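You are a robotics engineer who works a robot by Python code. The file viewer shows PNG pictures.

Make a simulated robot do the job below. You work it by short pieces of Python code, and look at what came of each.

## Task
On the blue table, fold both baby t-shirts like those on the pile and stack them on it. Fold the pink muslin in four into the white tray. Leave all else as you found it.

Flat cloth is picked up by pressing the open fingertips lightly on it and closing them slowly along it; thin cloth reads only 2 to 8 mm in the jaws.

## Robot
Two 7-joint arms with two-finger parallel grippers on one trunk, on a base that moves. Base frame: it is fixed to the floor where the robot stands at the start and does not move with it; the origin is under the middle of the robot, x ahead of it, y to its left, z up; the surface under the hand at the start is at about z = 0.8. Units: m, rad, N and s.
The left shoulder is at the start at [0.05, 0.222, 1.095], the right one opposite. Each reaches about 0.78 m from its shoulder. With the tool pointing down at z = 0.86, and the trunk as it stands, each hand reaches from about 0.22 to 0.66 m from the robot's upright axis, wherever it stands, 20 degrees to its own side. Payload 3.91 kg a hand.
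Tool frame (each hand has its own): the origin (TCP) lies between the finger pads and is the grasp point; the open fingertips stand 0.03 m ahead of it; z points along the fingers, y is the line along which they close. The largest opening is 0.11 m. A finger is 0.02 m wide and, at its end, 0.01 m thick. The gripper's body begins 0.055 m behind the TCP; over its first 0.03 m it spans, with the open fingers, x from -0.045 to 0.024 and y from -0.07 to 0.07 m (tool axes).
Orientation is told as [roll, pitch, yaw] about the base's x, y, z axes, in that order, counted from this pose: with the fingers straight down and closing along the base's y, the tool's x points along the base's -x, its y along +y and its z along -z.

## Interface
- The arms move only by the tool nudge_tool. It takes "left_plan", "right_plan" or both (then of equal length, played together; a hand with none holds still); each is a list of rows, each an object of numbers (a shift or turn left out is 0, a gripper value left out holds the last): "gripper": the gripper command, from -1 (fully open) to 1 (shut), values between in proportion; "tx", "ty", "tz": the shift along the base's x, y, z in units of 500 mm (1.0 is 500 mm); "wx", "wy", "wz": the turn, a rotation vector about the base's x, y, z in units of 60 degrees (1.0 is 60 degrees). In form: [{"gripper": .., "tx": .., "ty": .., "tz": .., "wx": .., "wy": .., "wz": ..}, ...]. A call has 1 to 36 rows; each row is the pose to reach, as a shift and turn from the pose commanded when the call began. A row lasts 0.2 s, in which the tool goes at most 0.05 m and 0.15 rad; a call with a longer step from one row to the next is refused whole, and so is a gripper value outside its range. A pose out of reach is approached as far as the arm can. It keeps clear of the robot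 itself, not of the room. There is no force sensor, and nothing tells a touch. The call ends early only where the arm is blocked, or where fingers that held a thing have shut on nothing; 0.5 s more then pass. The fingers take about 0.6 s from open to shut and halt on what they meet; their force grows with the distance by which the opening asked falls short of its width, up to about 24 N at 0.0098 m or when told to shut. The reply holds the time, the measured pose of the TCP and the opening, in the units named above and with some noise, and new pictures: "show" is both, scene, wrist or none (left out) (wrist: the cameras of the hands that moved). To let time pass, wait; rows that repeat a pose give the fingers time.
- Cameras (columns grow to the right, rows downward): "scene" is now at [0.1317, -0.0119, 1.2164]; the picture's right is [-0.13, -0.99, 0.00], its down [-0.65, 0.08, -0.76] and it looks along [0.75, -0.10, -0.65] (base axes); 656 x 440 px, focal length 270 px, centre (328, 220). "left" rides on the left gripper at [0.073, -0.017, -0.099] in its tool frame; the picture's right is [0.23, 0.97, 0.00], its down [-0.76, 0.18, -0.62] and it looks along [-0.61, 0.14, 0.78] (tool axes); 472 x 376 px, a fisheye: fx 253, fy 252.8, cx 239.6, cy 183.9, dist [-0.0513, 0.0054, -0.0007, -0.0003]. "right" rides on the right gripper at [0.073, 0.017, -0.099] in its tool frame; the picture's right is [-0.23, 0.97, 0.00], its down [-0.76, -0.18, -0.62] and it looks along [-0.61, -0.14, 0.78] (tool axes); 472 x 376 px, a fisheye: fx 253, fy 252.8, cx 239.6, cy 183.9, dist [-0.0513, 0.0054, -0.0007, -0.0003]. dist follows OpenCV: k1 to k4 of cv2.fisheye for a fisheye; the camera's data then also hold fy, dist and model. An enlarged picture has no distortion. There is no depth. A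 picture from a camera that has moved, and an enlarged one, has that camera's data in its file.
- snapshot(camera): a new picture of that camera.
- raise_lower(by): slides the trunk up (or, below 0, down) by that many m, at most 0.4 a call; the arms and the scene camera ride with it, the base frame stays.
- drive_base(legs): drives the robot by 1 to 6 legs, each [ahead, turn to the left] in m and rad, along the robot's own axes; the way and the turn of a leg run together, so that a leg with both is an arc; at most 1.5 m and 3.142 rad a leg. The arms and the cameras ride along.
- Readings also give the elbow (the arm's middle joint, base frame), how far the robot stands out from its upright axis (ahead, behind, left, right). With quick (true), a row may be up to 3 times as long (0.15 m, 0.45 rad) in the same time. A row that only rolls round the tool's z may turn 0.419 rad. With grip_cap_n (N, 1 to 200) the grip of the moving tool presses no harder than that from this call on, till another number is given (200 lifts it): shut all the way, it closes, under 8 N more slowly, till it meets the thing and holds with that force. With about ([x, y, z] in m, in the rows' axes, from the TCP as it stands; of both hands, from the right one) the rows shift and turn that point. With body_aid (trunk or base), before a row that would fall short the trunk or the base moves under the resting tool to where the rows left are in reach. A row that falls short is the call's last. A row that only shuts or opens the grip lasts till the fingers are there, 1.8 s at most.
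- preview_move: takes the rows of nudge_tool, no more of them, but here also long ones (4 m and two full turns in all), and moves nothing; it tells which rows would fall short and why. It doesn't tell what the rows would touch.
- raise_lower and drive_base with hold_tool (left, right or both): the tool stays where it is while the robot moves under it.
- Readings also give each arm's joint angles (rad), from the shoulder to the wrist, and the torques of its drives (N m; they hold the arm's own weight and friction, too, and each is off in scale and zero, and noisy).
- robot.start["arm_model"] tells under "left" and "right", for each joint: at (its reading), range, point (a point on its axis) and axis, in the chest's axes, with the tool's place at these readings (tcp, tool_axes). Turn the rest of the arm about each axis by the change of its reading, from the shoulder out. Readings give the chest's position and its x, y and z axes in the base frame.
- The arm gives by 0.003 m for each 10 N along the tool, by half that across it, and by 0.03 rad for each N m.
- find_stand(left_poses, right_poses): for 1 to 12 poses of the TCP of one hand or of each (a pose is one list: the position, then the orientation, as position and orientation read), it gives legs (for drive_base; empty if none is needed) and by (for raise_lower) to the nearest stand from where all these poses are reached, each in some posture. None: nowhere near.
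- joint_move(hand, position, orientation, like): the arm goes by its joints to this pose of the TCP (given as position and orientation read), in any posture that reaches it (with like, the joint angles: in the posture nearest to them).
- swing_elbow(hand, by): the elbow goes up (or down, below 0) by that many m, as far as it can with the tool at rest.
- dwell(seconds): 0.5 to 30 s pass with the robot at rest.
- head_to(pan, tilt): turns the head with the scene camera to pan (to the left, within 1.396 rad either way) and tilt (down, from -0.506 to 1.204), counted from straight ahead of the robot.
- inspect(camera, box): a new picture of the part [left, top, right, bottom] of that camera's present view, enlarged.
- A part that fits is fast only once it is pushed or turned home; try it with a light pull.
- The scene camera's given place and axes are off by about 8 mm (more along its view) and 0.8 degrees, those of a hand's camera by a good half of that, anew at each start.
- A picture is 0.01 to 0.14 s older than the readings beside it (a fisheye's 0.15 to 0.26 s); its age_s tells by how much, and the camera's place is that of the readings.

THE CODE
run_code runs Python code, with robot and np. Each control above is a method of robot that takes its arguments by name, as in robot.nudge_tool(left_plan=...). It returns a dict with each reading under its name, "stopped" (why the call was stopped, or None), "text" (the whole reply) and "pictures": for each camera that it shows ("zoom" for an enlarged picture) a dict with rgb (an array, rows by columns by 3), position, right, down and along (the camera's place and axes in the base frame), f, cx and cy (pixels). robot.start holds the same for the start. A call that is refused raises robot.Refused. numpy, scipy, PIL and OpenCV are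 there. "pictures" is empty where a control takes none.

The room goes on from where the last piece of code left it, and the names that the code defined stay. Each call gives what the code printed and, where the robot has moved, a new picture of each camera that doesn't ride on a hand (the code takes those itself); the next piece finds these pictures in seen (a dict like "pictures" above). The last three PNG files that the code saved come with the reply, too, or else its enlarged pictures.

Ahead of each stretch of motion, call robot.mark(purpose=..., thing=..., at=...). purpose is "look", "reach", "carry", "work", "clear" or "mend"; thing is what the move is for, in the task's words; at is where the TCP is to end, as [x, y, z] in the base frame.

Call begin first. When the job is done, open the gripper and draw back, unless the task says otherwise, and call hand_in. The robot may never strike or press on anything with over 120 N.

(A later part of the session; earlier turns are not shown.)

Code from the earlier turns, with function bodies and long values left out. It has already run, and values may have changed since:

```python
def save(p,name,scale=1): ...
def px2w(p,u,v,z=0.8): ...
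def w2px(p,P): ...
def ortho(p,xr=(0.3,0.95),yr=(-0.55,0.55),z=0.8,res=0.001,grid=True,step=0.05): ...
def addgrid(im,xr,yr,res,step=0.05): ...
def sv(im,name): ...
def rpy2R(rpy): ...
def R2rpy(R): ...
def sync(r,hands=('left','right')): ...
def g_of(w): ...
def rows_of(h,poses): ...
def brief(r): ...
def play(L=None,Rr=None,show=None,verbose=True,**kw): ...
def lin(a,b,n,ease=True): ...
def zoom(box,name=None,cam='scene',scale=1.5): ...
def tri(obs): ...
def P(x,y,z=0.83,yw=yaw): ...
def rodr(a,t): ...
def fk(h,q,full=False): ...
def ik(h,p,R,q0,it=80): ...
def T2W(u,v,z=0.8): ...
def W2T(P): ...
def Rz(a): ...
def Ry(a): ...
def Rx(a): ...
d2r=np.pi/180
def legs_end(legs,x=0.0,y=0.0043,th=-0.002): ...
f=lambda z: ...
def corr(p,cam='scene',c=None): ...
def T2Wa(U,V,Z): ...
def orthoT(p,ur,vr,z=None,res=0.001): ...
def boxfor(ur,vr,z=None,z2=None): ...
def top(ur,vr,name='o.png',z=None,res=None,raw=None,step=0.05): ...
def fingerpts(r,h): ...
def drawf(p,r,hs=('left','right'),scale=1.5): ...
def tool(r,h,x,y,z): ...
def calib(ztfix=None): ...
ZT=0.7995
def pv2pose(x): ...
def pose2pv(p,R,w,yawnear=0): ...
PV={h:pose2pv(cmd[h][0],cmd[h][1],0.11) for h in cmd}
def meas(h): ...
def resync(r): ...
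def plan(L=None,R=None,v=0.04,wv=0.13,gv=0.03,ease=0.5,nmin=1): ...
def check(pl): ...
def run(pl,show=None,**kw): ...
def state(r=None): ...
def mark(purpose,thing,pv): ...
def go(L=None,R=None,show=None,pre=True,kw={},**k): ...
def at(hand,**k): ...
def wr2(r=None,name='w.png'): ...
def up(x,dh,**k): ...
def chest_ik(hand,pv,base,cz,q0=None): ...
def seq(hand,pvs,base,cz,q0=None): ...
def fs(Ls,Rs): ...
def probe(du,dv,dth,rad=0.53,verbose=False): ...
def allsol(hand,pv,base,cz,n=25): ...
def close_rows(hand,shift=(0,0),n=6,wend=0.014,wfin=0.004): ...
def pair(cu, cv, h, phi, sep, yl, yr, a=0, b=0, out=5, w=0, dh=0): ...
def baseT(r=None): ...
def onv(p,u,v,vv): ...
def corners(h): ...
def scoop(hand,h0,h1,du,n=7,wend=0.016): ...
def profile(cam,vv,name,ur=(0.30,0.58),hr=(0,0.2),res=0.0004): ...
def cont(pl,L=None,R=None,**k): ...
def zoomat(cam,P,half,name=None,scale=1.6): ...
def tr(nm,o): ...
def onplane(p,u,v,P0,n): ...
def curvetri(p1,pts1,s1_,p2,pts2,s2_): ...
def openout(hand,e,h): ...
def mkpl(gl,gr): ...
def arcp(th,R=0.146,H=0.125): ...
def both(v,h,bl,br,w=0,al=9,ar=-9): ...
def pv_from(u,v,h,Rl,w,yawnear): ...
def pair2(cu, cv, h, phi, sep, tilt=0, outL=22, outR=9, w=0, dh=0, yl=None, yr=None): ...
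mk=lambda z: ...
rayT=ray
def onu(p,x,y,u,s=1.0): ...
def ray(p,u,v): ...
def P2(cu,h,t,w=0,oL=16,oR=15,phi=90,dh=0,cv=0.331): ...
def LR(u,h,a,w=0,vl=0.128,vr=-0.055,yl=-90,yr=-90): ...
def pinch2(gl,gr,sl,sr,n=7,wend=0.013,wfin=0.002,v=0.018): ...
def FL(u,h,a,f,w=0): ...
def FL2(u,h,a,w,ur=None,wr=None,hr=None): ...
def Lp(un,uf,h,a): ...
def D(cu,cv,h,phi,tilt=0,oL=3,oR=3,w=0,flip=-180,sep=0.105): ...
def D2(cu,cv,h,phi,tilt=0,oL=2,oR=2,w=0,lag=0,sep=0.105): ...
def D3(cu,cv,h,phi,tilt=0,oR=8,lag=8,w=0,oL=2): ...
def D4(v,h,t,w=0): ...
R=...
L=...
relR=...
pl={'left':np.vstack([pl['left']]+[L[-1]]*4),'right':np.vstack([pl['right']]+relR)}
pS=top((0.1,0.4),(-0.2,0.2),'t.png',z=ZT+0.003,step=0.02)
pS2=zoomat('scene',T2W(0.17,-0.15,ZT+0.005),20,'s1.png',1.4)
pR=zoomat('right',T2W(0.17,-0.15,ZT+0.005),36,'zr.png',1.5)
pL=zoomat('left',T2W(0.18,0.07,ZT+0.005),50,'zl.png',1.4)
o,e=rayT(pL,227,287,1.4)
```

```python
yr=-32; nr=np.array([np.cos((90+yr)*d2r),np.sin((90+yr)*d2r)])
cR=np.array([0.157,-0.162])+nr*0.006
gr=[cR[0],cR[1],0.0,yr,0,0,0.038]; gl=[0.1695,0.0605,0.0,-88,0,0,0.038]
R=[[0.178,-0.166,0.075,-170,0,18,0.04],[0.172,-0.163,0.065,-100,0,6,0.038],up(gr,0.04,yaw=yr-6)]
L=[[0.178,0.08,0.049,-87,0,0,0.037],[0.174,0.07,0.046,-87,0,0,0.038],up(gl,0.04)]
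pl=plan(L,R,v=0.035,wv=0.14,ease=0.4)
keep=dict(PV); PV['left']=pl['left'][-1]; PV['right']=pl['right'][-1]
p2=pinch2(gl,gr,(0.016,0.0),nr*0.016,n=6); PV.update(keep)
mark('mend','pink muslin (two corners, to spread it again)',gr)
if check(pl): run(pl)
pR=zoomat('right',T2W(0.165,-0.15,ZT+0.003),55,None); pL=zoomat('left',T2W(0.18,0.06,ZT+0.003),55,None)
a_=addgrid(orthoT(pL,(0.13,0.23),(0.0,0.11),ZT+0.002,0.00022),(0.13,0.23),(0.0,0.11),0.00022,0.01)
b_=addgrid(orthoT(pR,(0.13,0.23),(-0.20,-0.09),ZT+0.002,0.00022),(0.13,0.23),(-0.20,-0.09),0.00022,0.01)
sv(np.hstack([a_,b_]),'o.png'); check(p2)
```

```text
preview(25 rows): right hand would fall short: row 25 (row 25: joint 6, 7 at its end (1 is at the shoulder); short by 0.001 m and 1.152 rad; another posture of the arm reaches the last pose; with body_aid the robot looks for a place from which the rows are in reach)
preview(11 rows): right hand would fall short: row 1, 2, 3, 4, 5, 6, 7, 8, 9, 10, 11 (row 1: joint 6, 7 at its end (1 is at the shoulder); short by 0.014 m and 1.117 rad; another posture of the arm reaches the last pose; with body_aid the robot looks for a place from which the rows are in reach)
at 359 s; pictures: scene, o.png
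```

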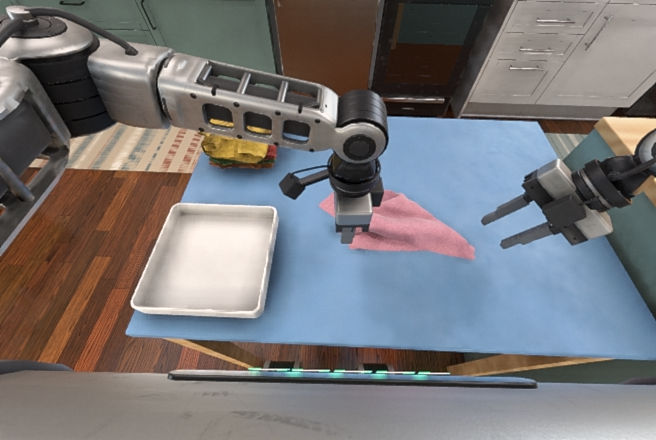

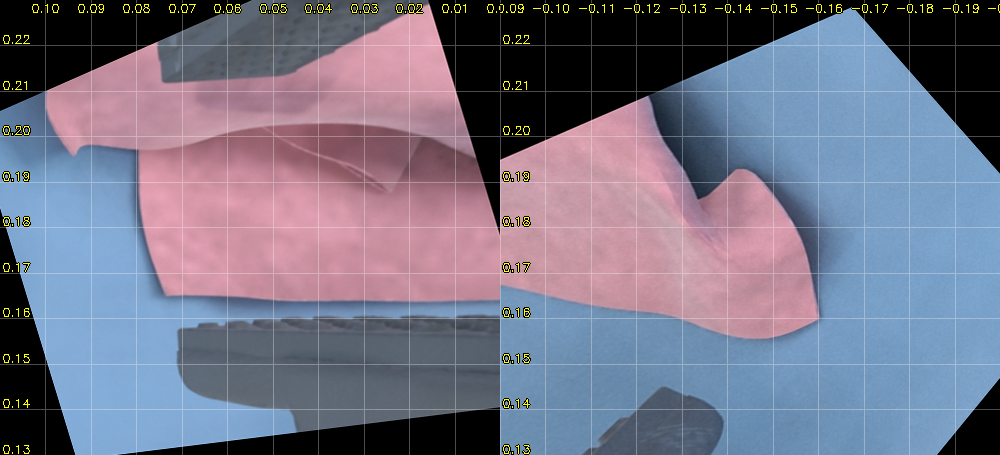

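```python
cR=np.array([0.158,-0.161])+nr*0.006
gr=[cR[0],cR[1],0.0,yr,0,0,0.038]
R=[[0.178,-0.166,0.075,-170,0,18,0.04],[0.172,-0.163,0.065,-100,0,6,0.038],up(gr,0.04,yaw=yr-6)]
L=[[0.178,0.08,0.049,-87,0,0,0.037],[0.174,0.07,0.046,-87,0,0,0.038],up(gl,0.04)]
pl=plan(L,R,v=0.035,wv=0.14,ease=0.4)
keep=dict(PV); PV['left']=pl['left'][-1]; PV['right']=pl['right'][-1]
p2=pinch2(gl,gr,(0.016,0.0),nr*0.016,n=6); PV.update(keep)
full={h:np.vstack([pl[h],p2[h]]) for h in pl}
A={h:full[h][:18] for h in full}; B={h:full[h][18:] for h in full}
if check(A):
    run(A)
    if check(B):
        run(B)
        go([at('left',h=0.025),at('left',h=0.07,dv=-0.003)],[at('right',h=0.025,dyaw=-12),at('right',h=0.07,dyaw=-40,du=0.006,dv=0.004)],v=0.022)
wr2()
pS3=zoomat('scene',T2W(0.19,-0.05,ZT+0.03),62,'s1.png',1.6)
```

```text
preview(18 rows): every row is in reach
t=363.6 chest [-0.176  0.101  1.15 ]
  left tip [0.1737 0.0683 0.0447] ang [-87.2  -0.    0.2] w 0.0370 | cmd h 0.0452 | q [ 1.49  0.13 -1.78  1.74  1.46 -1.38  0.09] tq [10.53, -1.27, 5.0, 1.16, 0.08, 0.12, 0.04]
  right tip [ 0.1707 -0.1621  0.0624] ang [-88.6  -0.    4.8] w 0.0370 | cmd h 0.0621 | q [ 1.76  1.25 -2.05  2.18 -1.64  1.23 -0.66] tq [6.29, -0.24, 4.47, 0.44, 0.13, -0.15, 0.05]
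preview(18 rows): every row is in reach
t=367.7 chest [-0.177  0.101  1.15 ]
  left tip [0.1855 0.0598 0.0018] ang [-88.2  -0.1  -0.1] w 0.0019 | cmd h -0.0000 | q [ 1.41  0.09 -1.82  1.62  1.39 -1.32  0.02] tq [9.42, -1.36, 3.61, 0.76, -0.14, 0.15, 0.07]
  right tip [ 0.1701 -0.1425  0.0025] ang [-31.8   0.1   0.1] w 0.0019 | cmd h -0.0000 | q [ 1.61  1.07 -2.11  2.13 -1.83  1.14 -1.46] tq [5.66, -0.56, 3.05, 0.66, -0.03, -0.43, 0.02]
preview(7 rows): every row is in reach
t=369.6 chest [-0.176  0.101  1.154]
  left tip [0.1857 0.0577 0.0697] ang [-88.2  -0.2  -0.1] w 0.0019 | cmd h 0.0700 | q [ 1.52  0.11 -1.73  1.69  1.5  -1.42  0.03] tq [10.62, -1.17, 4.96, 0.84, 0.07, 0.09, 0.05]
  right tip [ 0.1759 -0.1386  0.0704] ang [-71.8  -0.1   0.2] w 0.0019 | cmd h 0.0700 | q [ 1.75  1.11 -2.02  2.19 -1.67  1.29 -0.79] tq [6.84, -0.9, 4.12, 0.6, -0.02, -0.1, -0.01]
at 370 s; pictures: scene, w.png, s1.png
```

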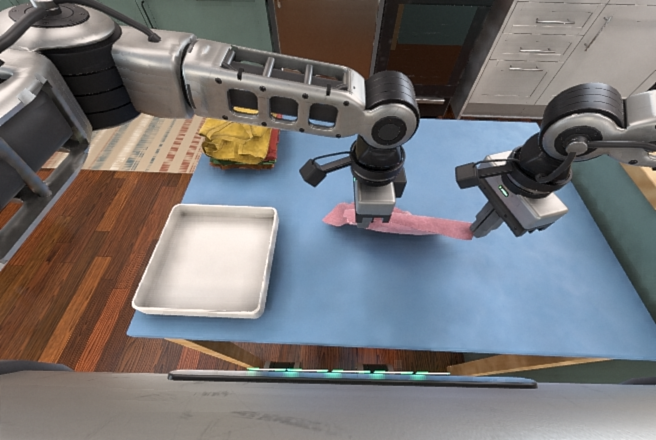

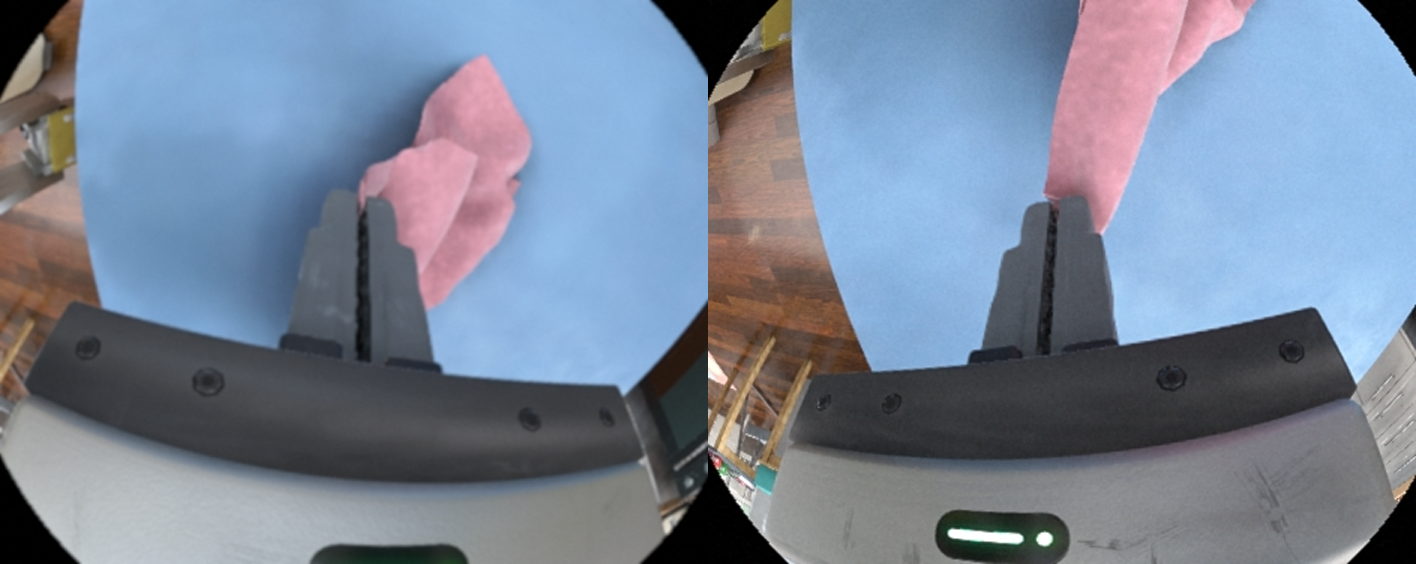

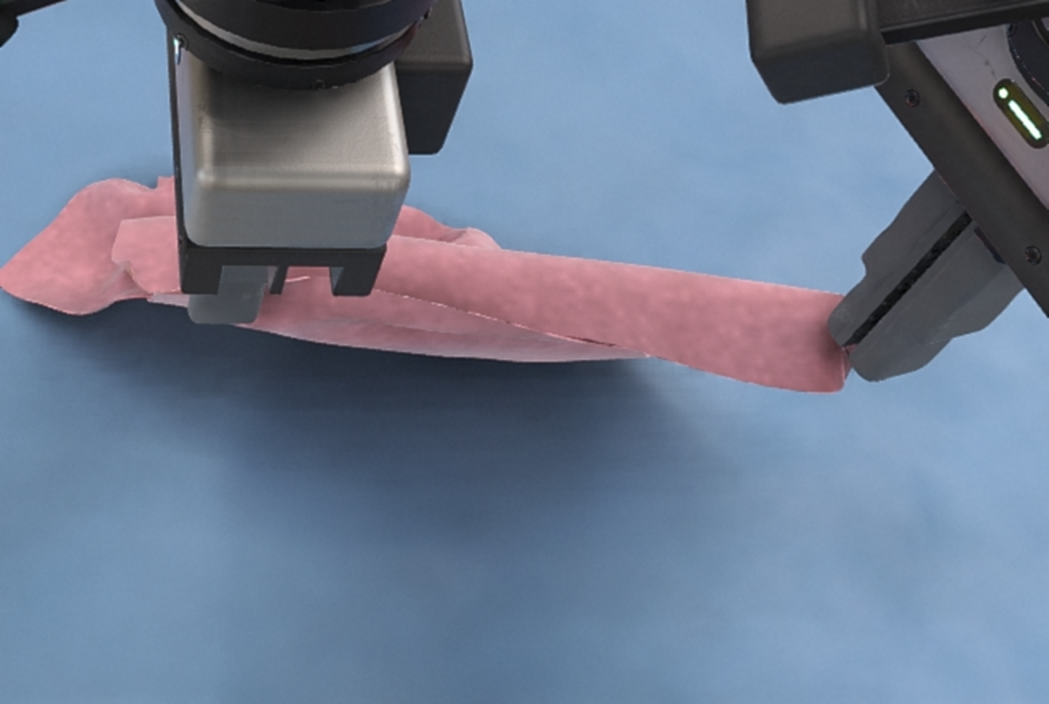

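```python
L=[[0.195,0.07,0.13,-89,0,0,0],[0.21,0.09,0.20,-90,0,0,0],[0.225,0.115,0.26,-90,0,0,0],[0.23,0.135,0.30,-90,0,0,0]]
R=[[0.195,-0.115,0.13,-118,0,0,0],[0.21,-0.09,0.20,-168,0,0,0],[0.225,-0.075,0.26,-215,0,0,0],[0.23,-0.08,0.30,-256,0,0,0]]
pl=plan(L,R,v=0.03,wv=0.14,ease=0.4); n=len(pl['left'])
A={h:pl[h][:n//2] for h in pl}; B={h:pl[h][n//2:] for h in pl}
mark('mend','pink muslin (hang it open)',L[-1])
if check(A):
    run(A)
    if check(B): run(B)
wr2()
pS3=zoomat('scene',T2W(0.23,0.03,ZT+0.17),115,'s1.png',1.6)
```

```text
preview(12 rows): every row is in reach
t=372.4 chest [-0.176  0.101  1.15 ]
  left tip [0.2088 0.0884 0.1941] ang [-89.8  -0.1  -0.2] w 0.0019 | cmd h 0.1946 | q [ 1.73  0.21 -1.54  1.7   1.73 -1.61 -0.1 ] tq [11.86, 0.55, 5.28, -0.08, 0.16, -0.02, 0.13]
  right tip [ 0.2094 -0.0919  0.1946] ang [-163.8    0.     0.3] w 0.0019 | cmd h 0.1946 | q [ 2.01  0.92 -1.87  2.05 -1.31  1.5   0.83] tq [7.66, -2.05, 4.98, -0.83, 0.09, -0.05, 0.01]
preview(12 rows): every row is in reach
t=375.4 chest [-0.176  0.101  1.149]
  left tip [0.2303 0.135  0.2994] ang [-89.7  -0.1  -0.3] w 0.0019 | cmd h 0.3000 | q [ 1.94  0.31 -1.48  1.58  1.94 -1.76 -0.26] tq [11.3, -0.35, 4.72, -1.33, 0.1, 0.02, 0.01]
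  right tip [ 0.23   -0.0799  0.3001] ang [-256.2    0.2    0.2] w 0.0019 | cmd h 0.3000 | q [ 2.29  0.77 -1.92  1.82 -1.05  1.62  2.32] tq [8.39, -1.56, 4.35, -1.82, 0.03, -0.02, 0.03]
at 376 s; pictures: scene, w.png, s1.png
```

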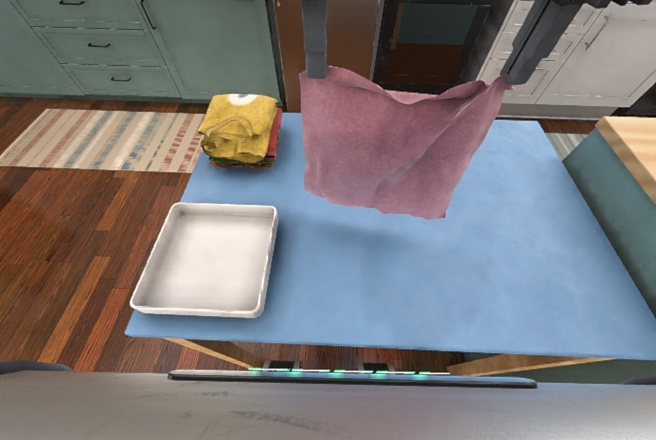

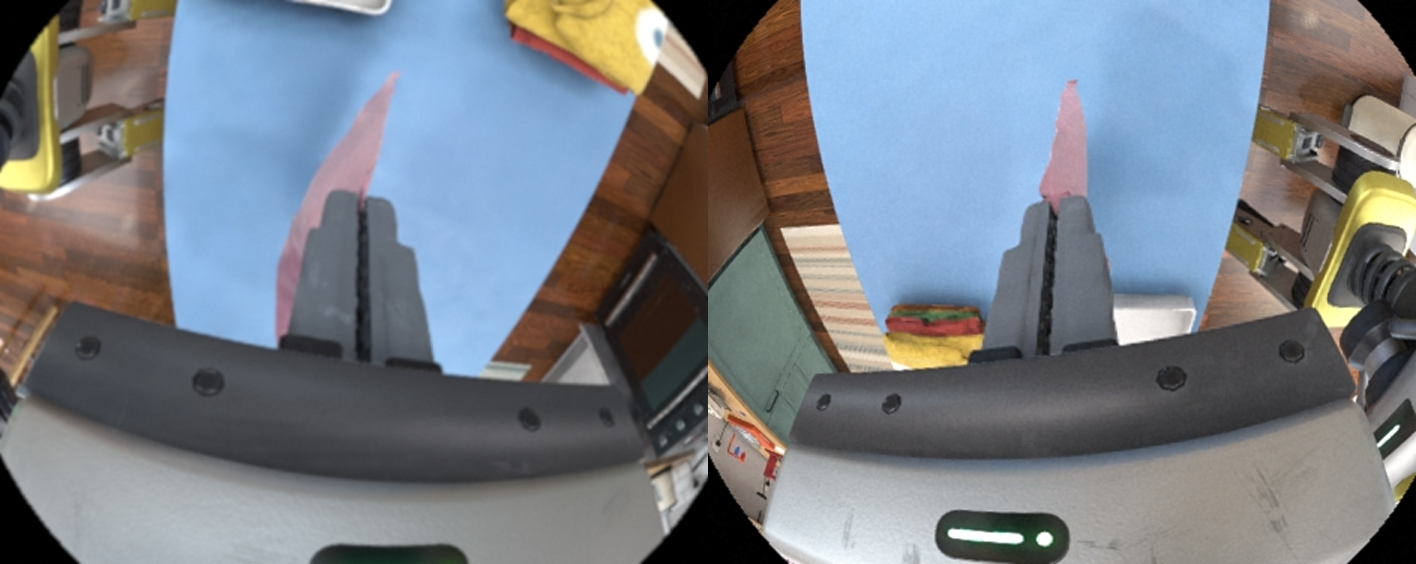

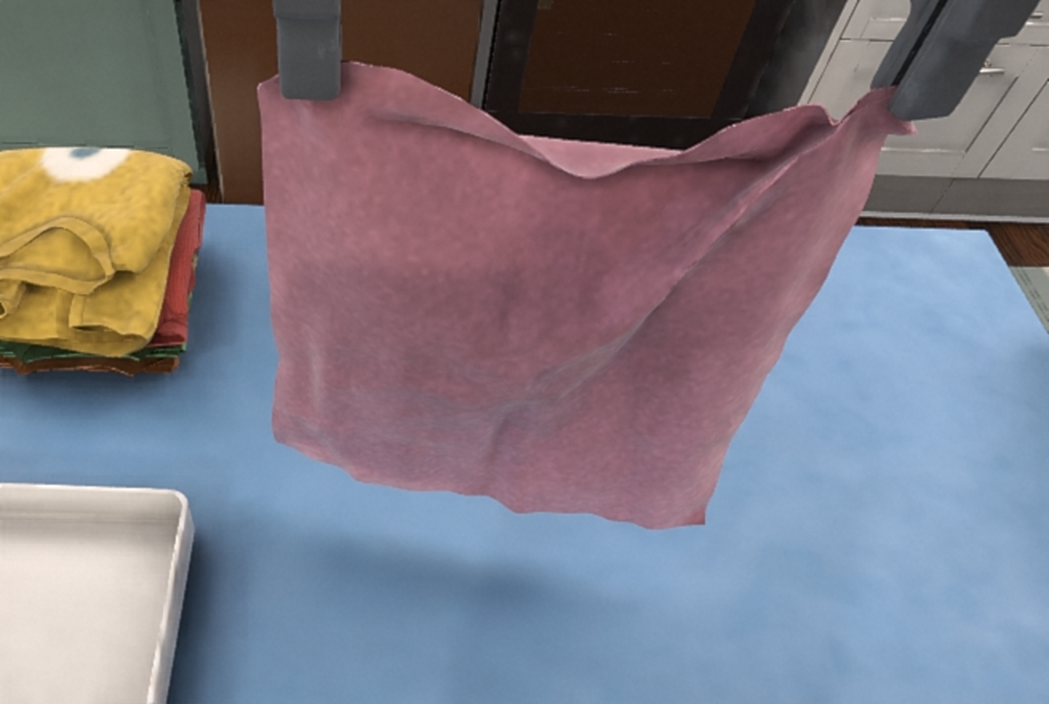

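```python
def LR2(u,h,a,w=0,vl=0.16,vr=-0.077,yr=-262): return [u,vl,h,-90,a,0,w],[u,vr,h,yr,a,0,w]
way=[LR2(0.17,0.295,0,vl=0.152,yr=-256),LR2(0.125,0.272,0,yr=-252),LR2(0.145,0.243,-2,yr=-252),LR2(0.205,0.191,-7,yr=-258),LR2(0.285,0.114,-9,yr=-265),LR2(0.347,0.052,-8,yr=-268),LR2(0.369,0.014,-6,yr=-270)]
pl=plan([w[0] for w in way],[w[1] for w in way],v=0.024)
mark('work','pink muslin (lay out flat)',way[-1][0])
if check(pl): run(pl)
wr2()
top((0.05,0.45),(-0.15,0.25),'t.png',z=ZT+0.002,step=0.02)
```

```text
preview(21 rows): every row is in reach
t=381.2 chest [-0.176  0.101  1.149]
  left tip [0.3695 0.1598 0.0137] ang [-90.1  -6.    0. ] w 0.0019 | cmd h 0.0140 | q [ 1.41  0.04 -1.73  0.74  1.65 -1.42 -0.9 ] tq [15.35, -0.25, 2.91, 0.39, 0.02, -0.18, 0.11]
  right tip [ 0.3692 -0.0771  0.0135] ang [-269.7   -6.    -0.1] w 0.0019 | cmd h 0.0140 | q [ 1.58  0.39 -2.07  1.04 -1.23  1.24  2.15] tq [11.98, 1.83, 3.67, -0.91, 0.0, 0.1, 0.03]
at 381 s; pictures: scene, w.png, t.png
```

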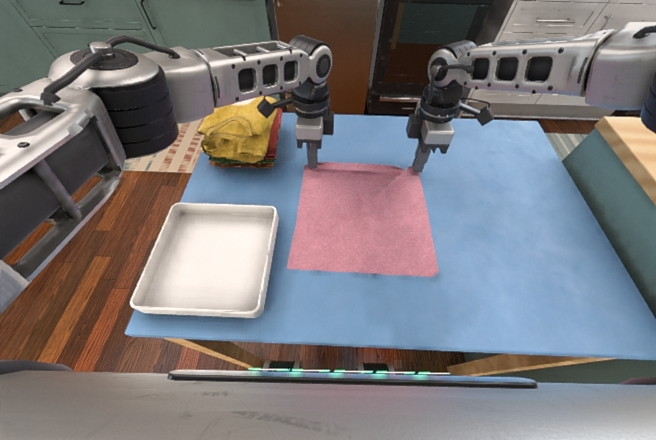

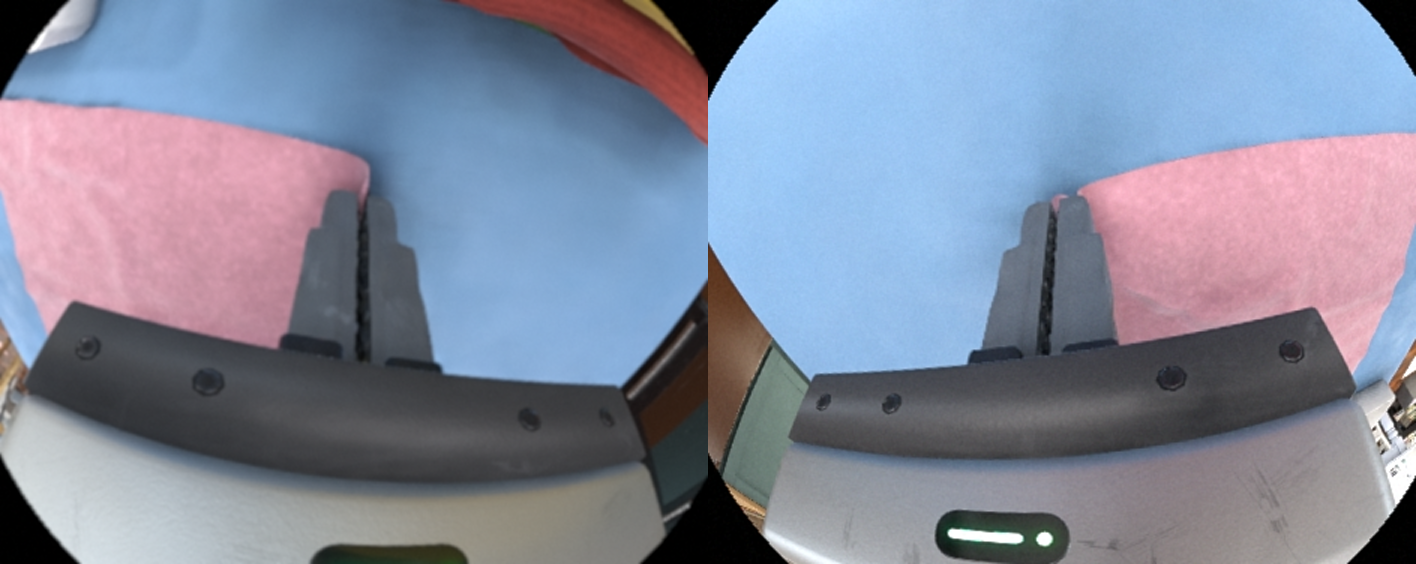

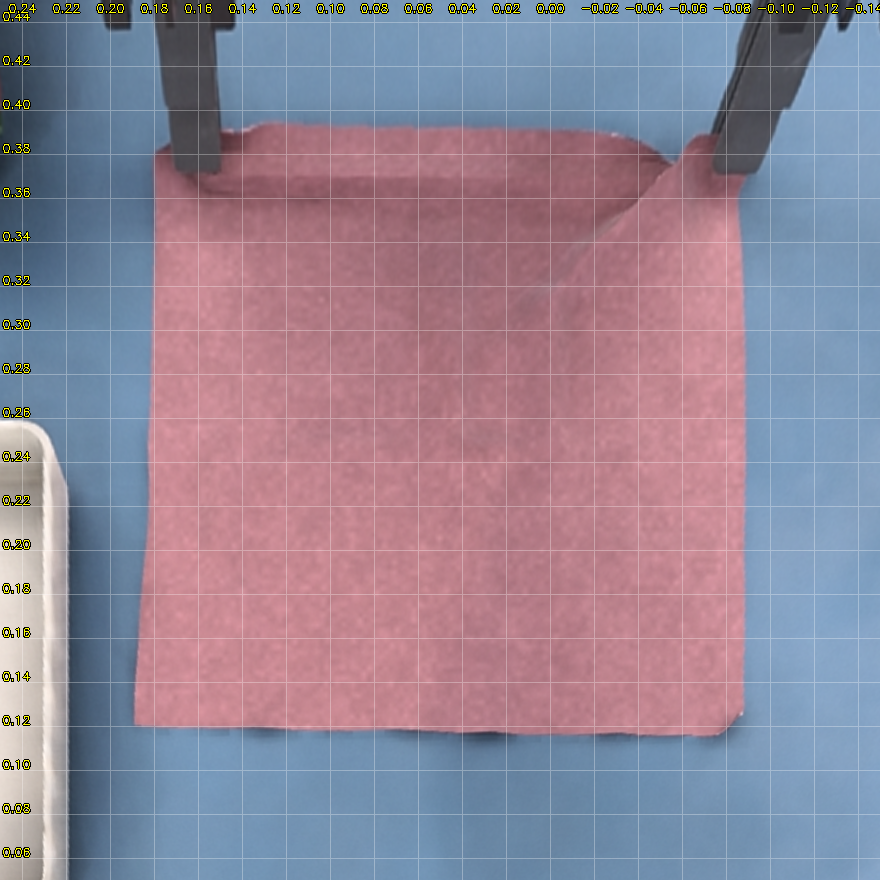

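```python
pS2=zoomat('scene',T2W(0.365,-0.06,ZT+0.012),18,'s1.png',1.4)
pR=zoomat('right',T2W(0.365,-0.08,ZT+0.012),36,'zr.png',1.4)
pL=zoomat('left',T2W(0.365,0.165,ZT+0.014),36,'zl.png',1.4)
```

```text
at 381 s; pictures: s1.png, zr.png, zl.png
```

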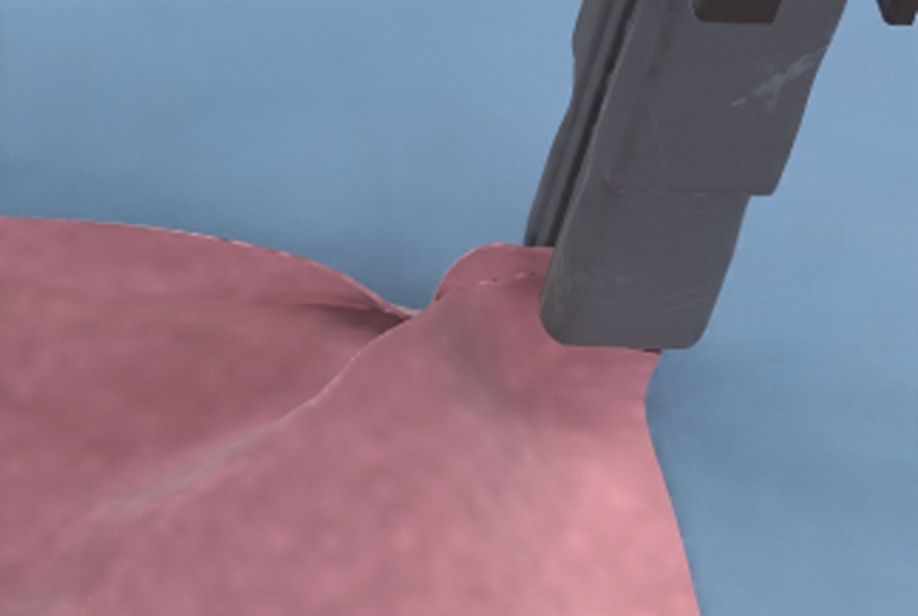

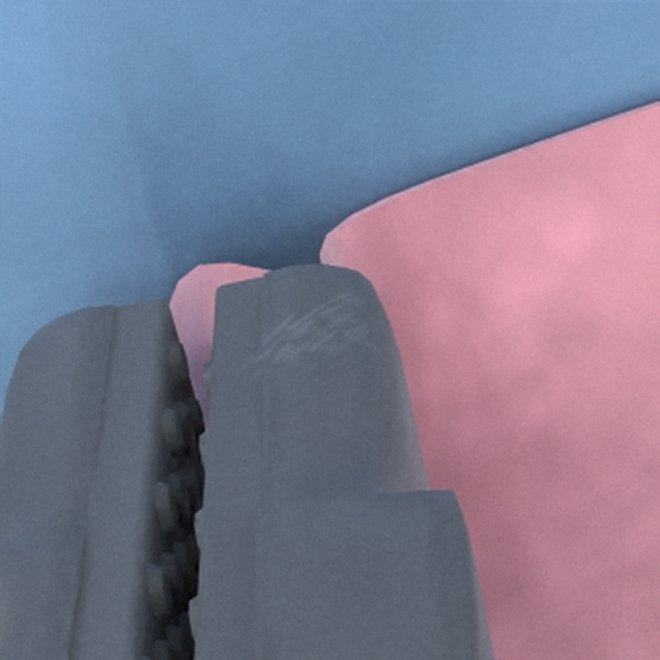

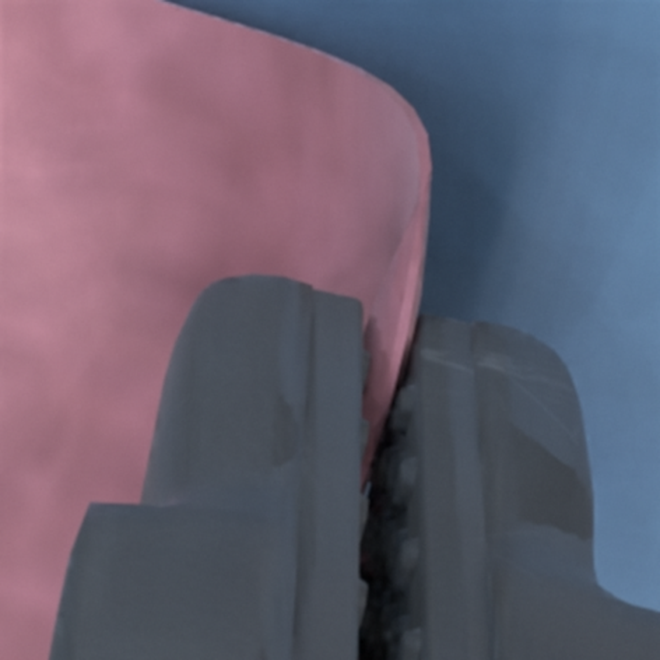

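```python
R=[[0.370,-0.077,0.012,-270,-5,0,0],[0.370,-0.077,0.012,-270,-4,0,0.02],[0.372,-0.077,0.016,-270,-2,0,0.04],[0.380,-0.076,0.032,-270,0,0,0.046],[0.385,-0.074,0.045,-270,0,0,0.046]]
pl={'right':np.array(R)}
mark('mend','pink muslin (pleated right corner)',R[-1])
if check(pl): run(pl)
pS2=zoomat('scene',T2W(0.365,-0.06,ZT+0.012),18,'s1.png',1.4)
pR=zoomat('right',T2W(0.37,-0.07,ZT+0.005),45,'zr.png',1.4)
ur,vr=(0.32,0.42),(-0.11,0.0)
sv(addgrid(orthoT(pR,ur,vr,ZT+0.003,0.0002),ur,vr,0.0002,0.01),'o.png')
```

```text
preview(5 rows): every row is in reach
t=382.6 chest [-0.176  0.101  1.15 ]
  left tip [0.3695 0.1601 0.0139] ang [-90.1  -6.    0. ] w 0.0019 | cmd h 0.0140 | q [ 1.41  0.04 -1.74  0.74  1.65 -1.42 -0.9 ] tq [14.64, -1.33, 3.3, 0.41, 0.15, -0.04, 0.03]
  right tip [ 0.3853 -0.0739  0.0453] ang [-270.     0.1    0.1] w 0.0455 | cmd h 0.0450 | q [ 1.67  0.42 -2.1   1.14 -1.26  1.18  2.22] tq [11.41, 0.0, 4.13, -1.37, 0.07, 0.02, -0.01]
at 383 s; pictures: scene, s1.png, zr.png, o.png
```

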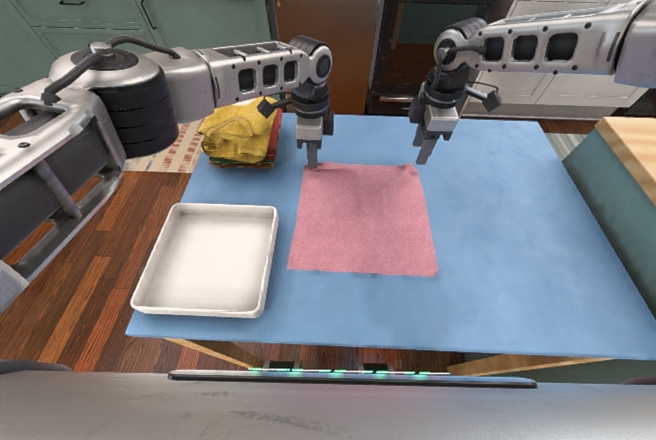

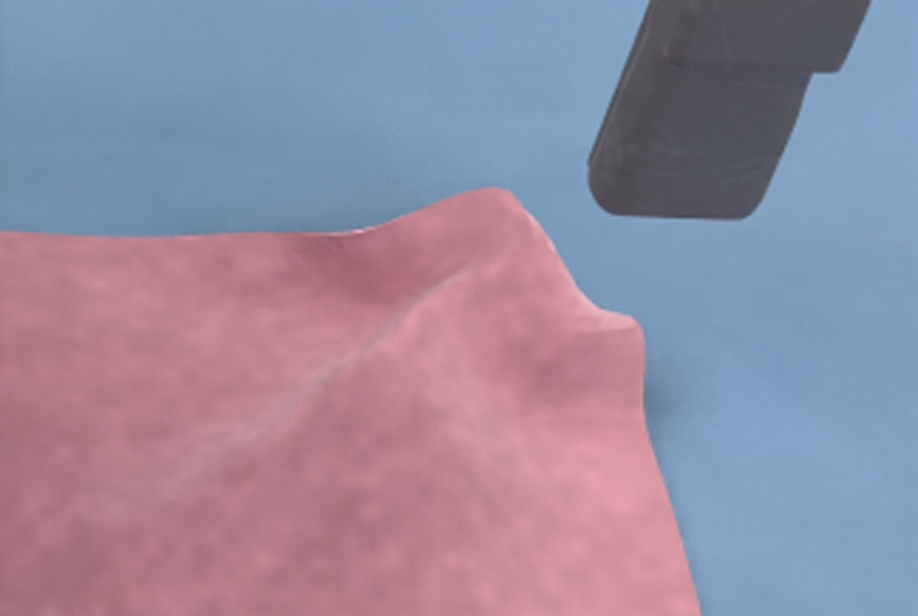

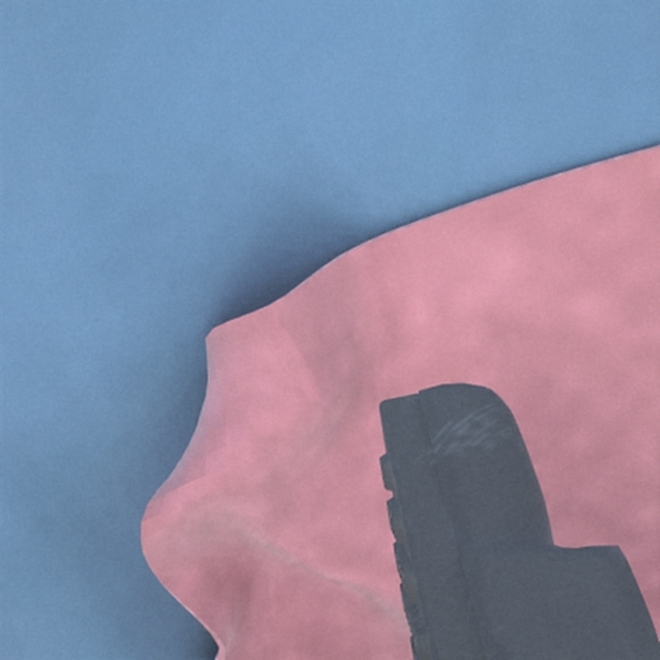

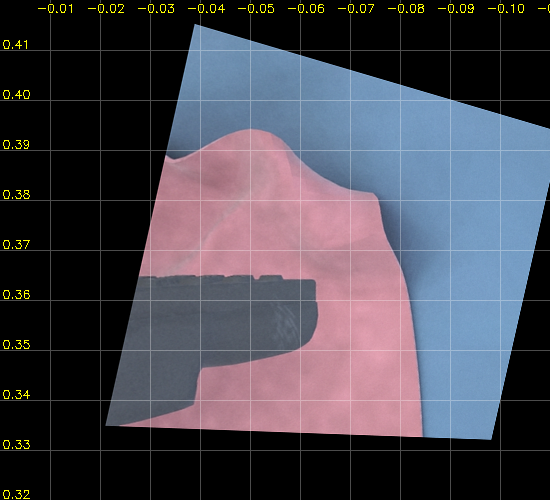

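```python
tr('crease right end',[(pS2,637,323,1.4),(pR,210,335,1.4)])
tr('peak',[(pS2,500,188,1.4),(pR,143,530,1.4)])
tr('side edge',[(pS2,645,410,1.4),(pR,365,240,1.4)])
tr('dip',[(pS2,350,232,1.4),(pR,218,650,1.4)])
top((0.05,0.45),(-0.15,0.25),'t.png',z=ZT+0.002,step=0.02);
```

```text
crease right end [ 0.3765 -0.0815  0.0071] [array([-21.8, -23.5]), array([ 20.5, -37.9])]
peak [ 0.3888 -0.0638  0.0172] [array([-11.1, -15.3]), array([ 12.3, -20.9])]
side edge [ 0.3613 -0.0836  0.0028] [array([-11.4,  -9.9]), array([  9.3, -18.2])]
dip [ 0.3845 -0.0441  0.0126] [array([-11. , -16.6]), array([ 12.3, -19.9])]
at 383 s; pictures: t.png
```

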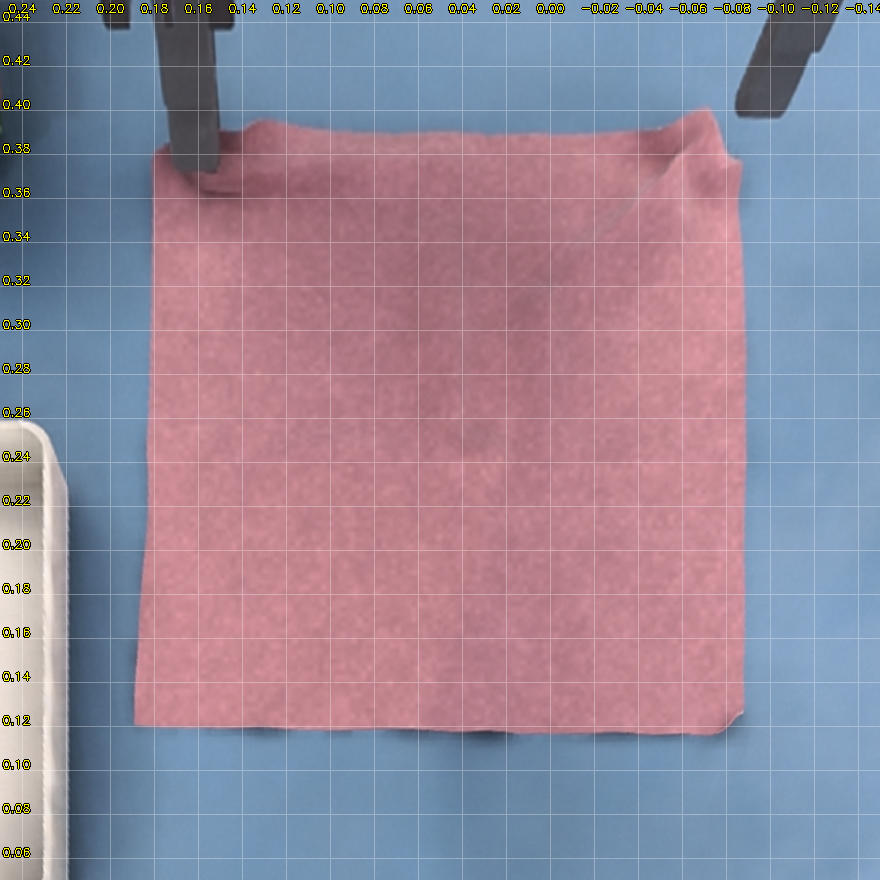

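```python
gr=[0.386,-0.052,0.0008,-270,0,0,0.038]
pl=plan(None,[up(gr,0.022),up(gr,0.006),gr],v=0.018)
keep=dict(PV); PV['right']=np.array(gr,float)
cl=close_rows('right',(-0.016,0),n=6,wend=0.013,wfin=0.002); PV.update(keep)
pl={'right':np.vstack([pl['right'],cl])}
mark('reach','pink muslin (far right corner)',cl[-1])
if check(pl):
    run(pl)
    mark('work','pink muslin (first fold)',[0.141,0.164,0.012,-90,15,0,0])
    go([[0.365,0.16,0.025,-90,-4,0,0],[0.354,0.16,0.047,-90,-1,0,0]],[[0.367,-0.052,0.022,-269,0,0,0],[0.354,-0.051,0.047,-268,0,0,0]],v=0.02)
wr2()
top((0.05,0.45),(-0.15,0.25),'t.png',z=ZT+0.002,step=0.02)
pR=zoomat('right',T2W(0.354,-0.06,ZT+0.045),45,'zr.png',1.3)
```

```text
preview(12 rows): every row is in reach
t=385.5 chest [-0.176  0.101  1.15 ]
  left tip [0.3694 0.1599 0.0141] ang [-90.1  -6.    0. ] w 0.0019 | cmd h 0.0140 | q [ 1.41  0.04 -1.74  0.74  1.65 -1.42 -0.9 ] tq [14.55, -0.98, 3.26, 0.17, 0.15, -0.05, 0.09]
  right tip [ 0.3702 -0.0515  0.0018] ang [-270.     0.2    0.2] w 0.0019 | cmd h 0.0008 | q [ 1.6   0.38 -2.12  1.16 -1.31  1.09  2.3 ] tq [10.64, 0.98, 3.42, -0.78, 0.12, 0.13, -0.01]
preview(4 rows): every row is in reach
t=386.8 chest [-0.176  0.101  1.15 ]
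  left tip [0.3539 0.1599 0.0466] ang [-90.1  -1.   -0.3] w 0.0019 | cmd h 0.0470 | q [ 1.48  0.19 -1.73  1.09  1.59 -1.38 -0.69] tq [14.35, -0.95, 4.52, -0.07, 0.16, -0.03, 0.02]
  right tip [ 0.3544 -0.051   0.0467] ang [-268.3    0.1    0.2] w 0.0019 | cmd h 0.0470 | q [ 1.71  0.45 -2.11  1.32 -1.31  1.15  2.34] tq [11.07, 0.38, 4.59, -0.91, 0.1, 0.06, 0.01]
at 387 s; pictures: scene, w.png, t.png, zr.png
```

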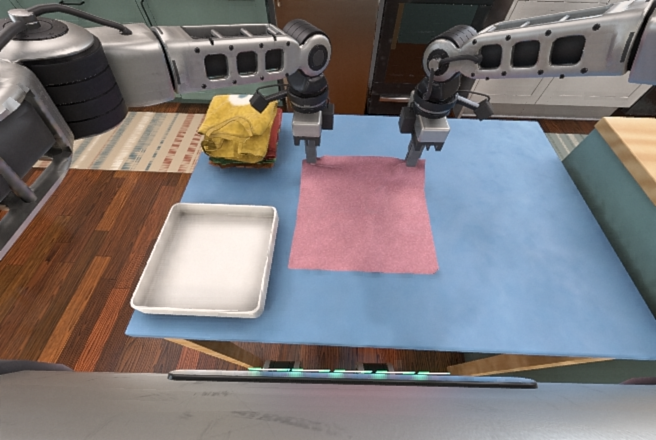

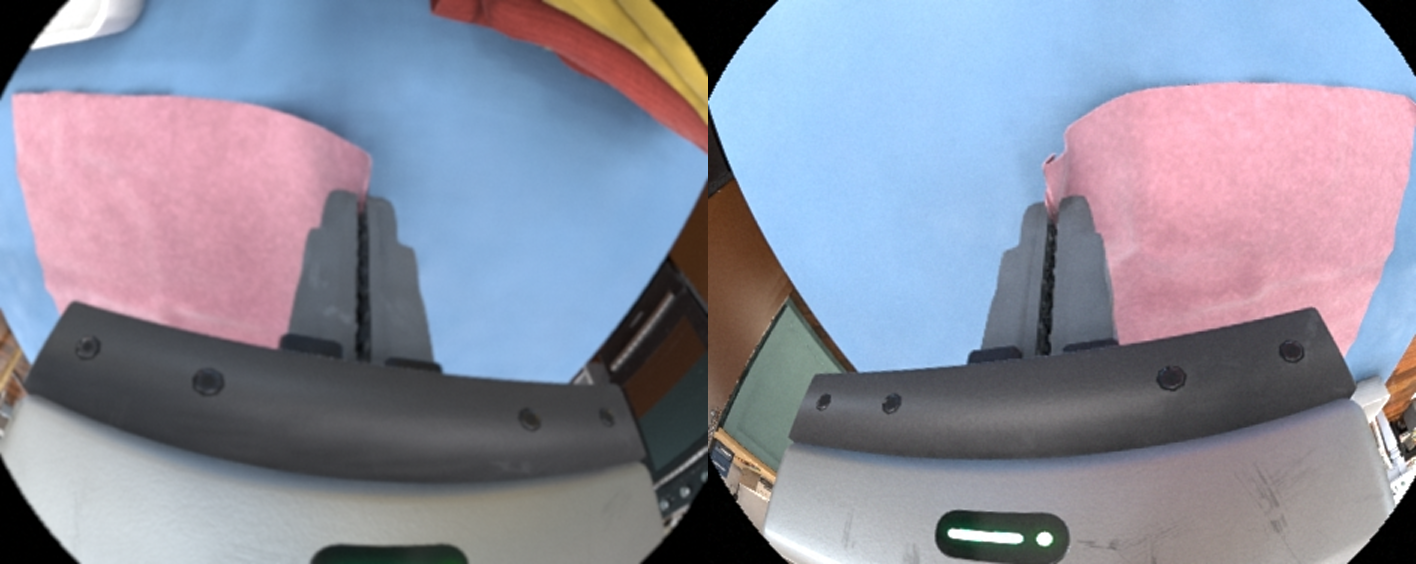

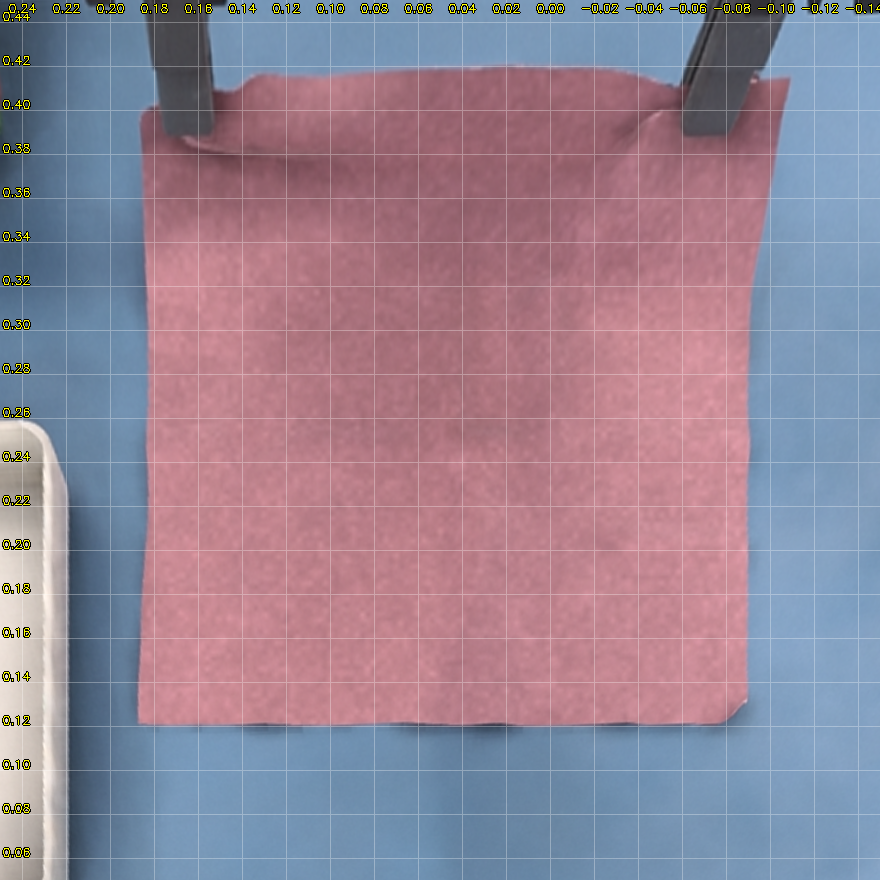

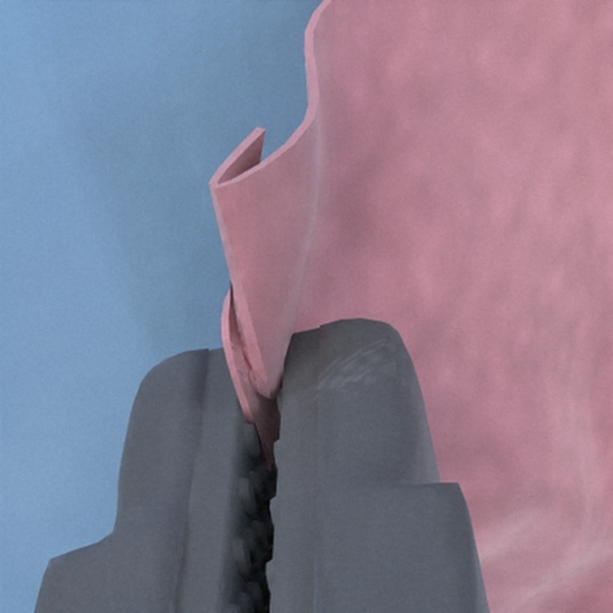

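```python
def FL3(u,h,a,f,w=0,yr=-268,du=0.002): return [u,0.160+0.004*f,h,-90,a,0,w],[u+du,-0.051+0.001*f,h,yr,a,0,w]
way=[FL3(0.318,0.080,3,0.2,yr=-266),FL3(0.256,0.098,8,0.5,yr=-263),FL3(0.195,0.077,13,0.8,yr=-258),FL3(0.156,0.038,17,0.96,yr=-254),FL3(0.143,0.013,19,1,yr=-252)]
pl=plan([w[0] for w in way],[w[1] for w in way],v=0.024)
if check(pl): run(pl)
wr2()
top((0.05,0.35),(-0.15,0.25),'t.png',z=ZT+0.003,step=0.02)
pL=zoomat('left',T2W(0.18,0.17,ZT+0.003),100,None); pR=zoomat('right',T2W(0.18,-0.07,ZT+0.003),100,None)
a_=addgrid(orthoT(pL,(0.10,0.28),(0.10,0.21),ZT+0.002,0.00025),(0.10,0.28),(0.10,0.21),0.00025,0.01)
b_=addgrid(orthoT(pR,(0.10,0.28),(-0.11,0.0),ZT+0.002,0.00025),(0.10,0.28),(-0.11,0.0),0.00025,0.01)
sv(np.hstack([a_,b_]),'o.png')
```

```text
preview(13 rows): every row is in reach
t=390.5 chest [-0.176  0.101  1.15 ]
  left tip [0.1438 0.1636 0.0125] ang [-90.3  19.   -0.3] w 0.0019 | cmd h 0.0130 | q [ 1.47  0.39 -2.01  2.25  0.86 -1.39  0.42] tq [9.29, 0.03, 4.31, 1.75, -0.11, -0.06, 0.01]
  right tip [ 0.1453 -0.0504  0.0131] ang [-252.3   19.    -0.1] w 0.0019 | cmd h 0.0130 | q [ 1.36  0.85 -1.96  2.42 -2.42  1.38  3.01] tq [7.18, 1.21, 3.54, 2.09, -0.19, 0.02, -0.02]
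at 391 s; pictures: scene, w.png, t.png, o.png
```

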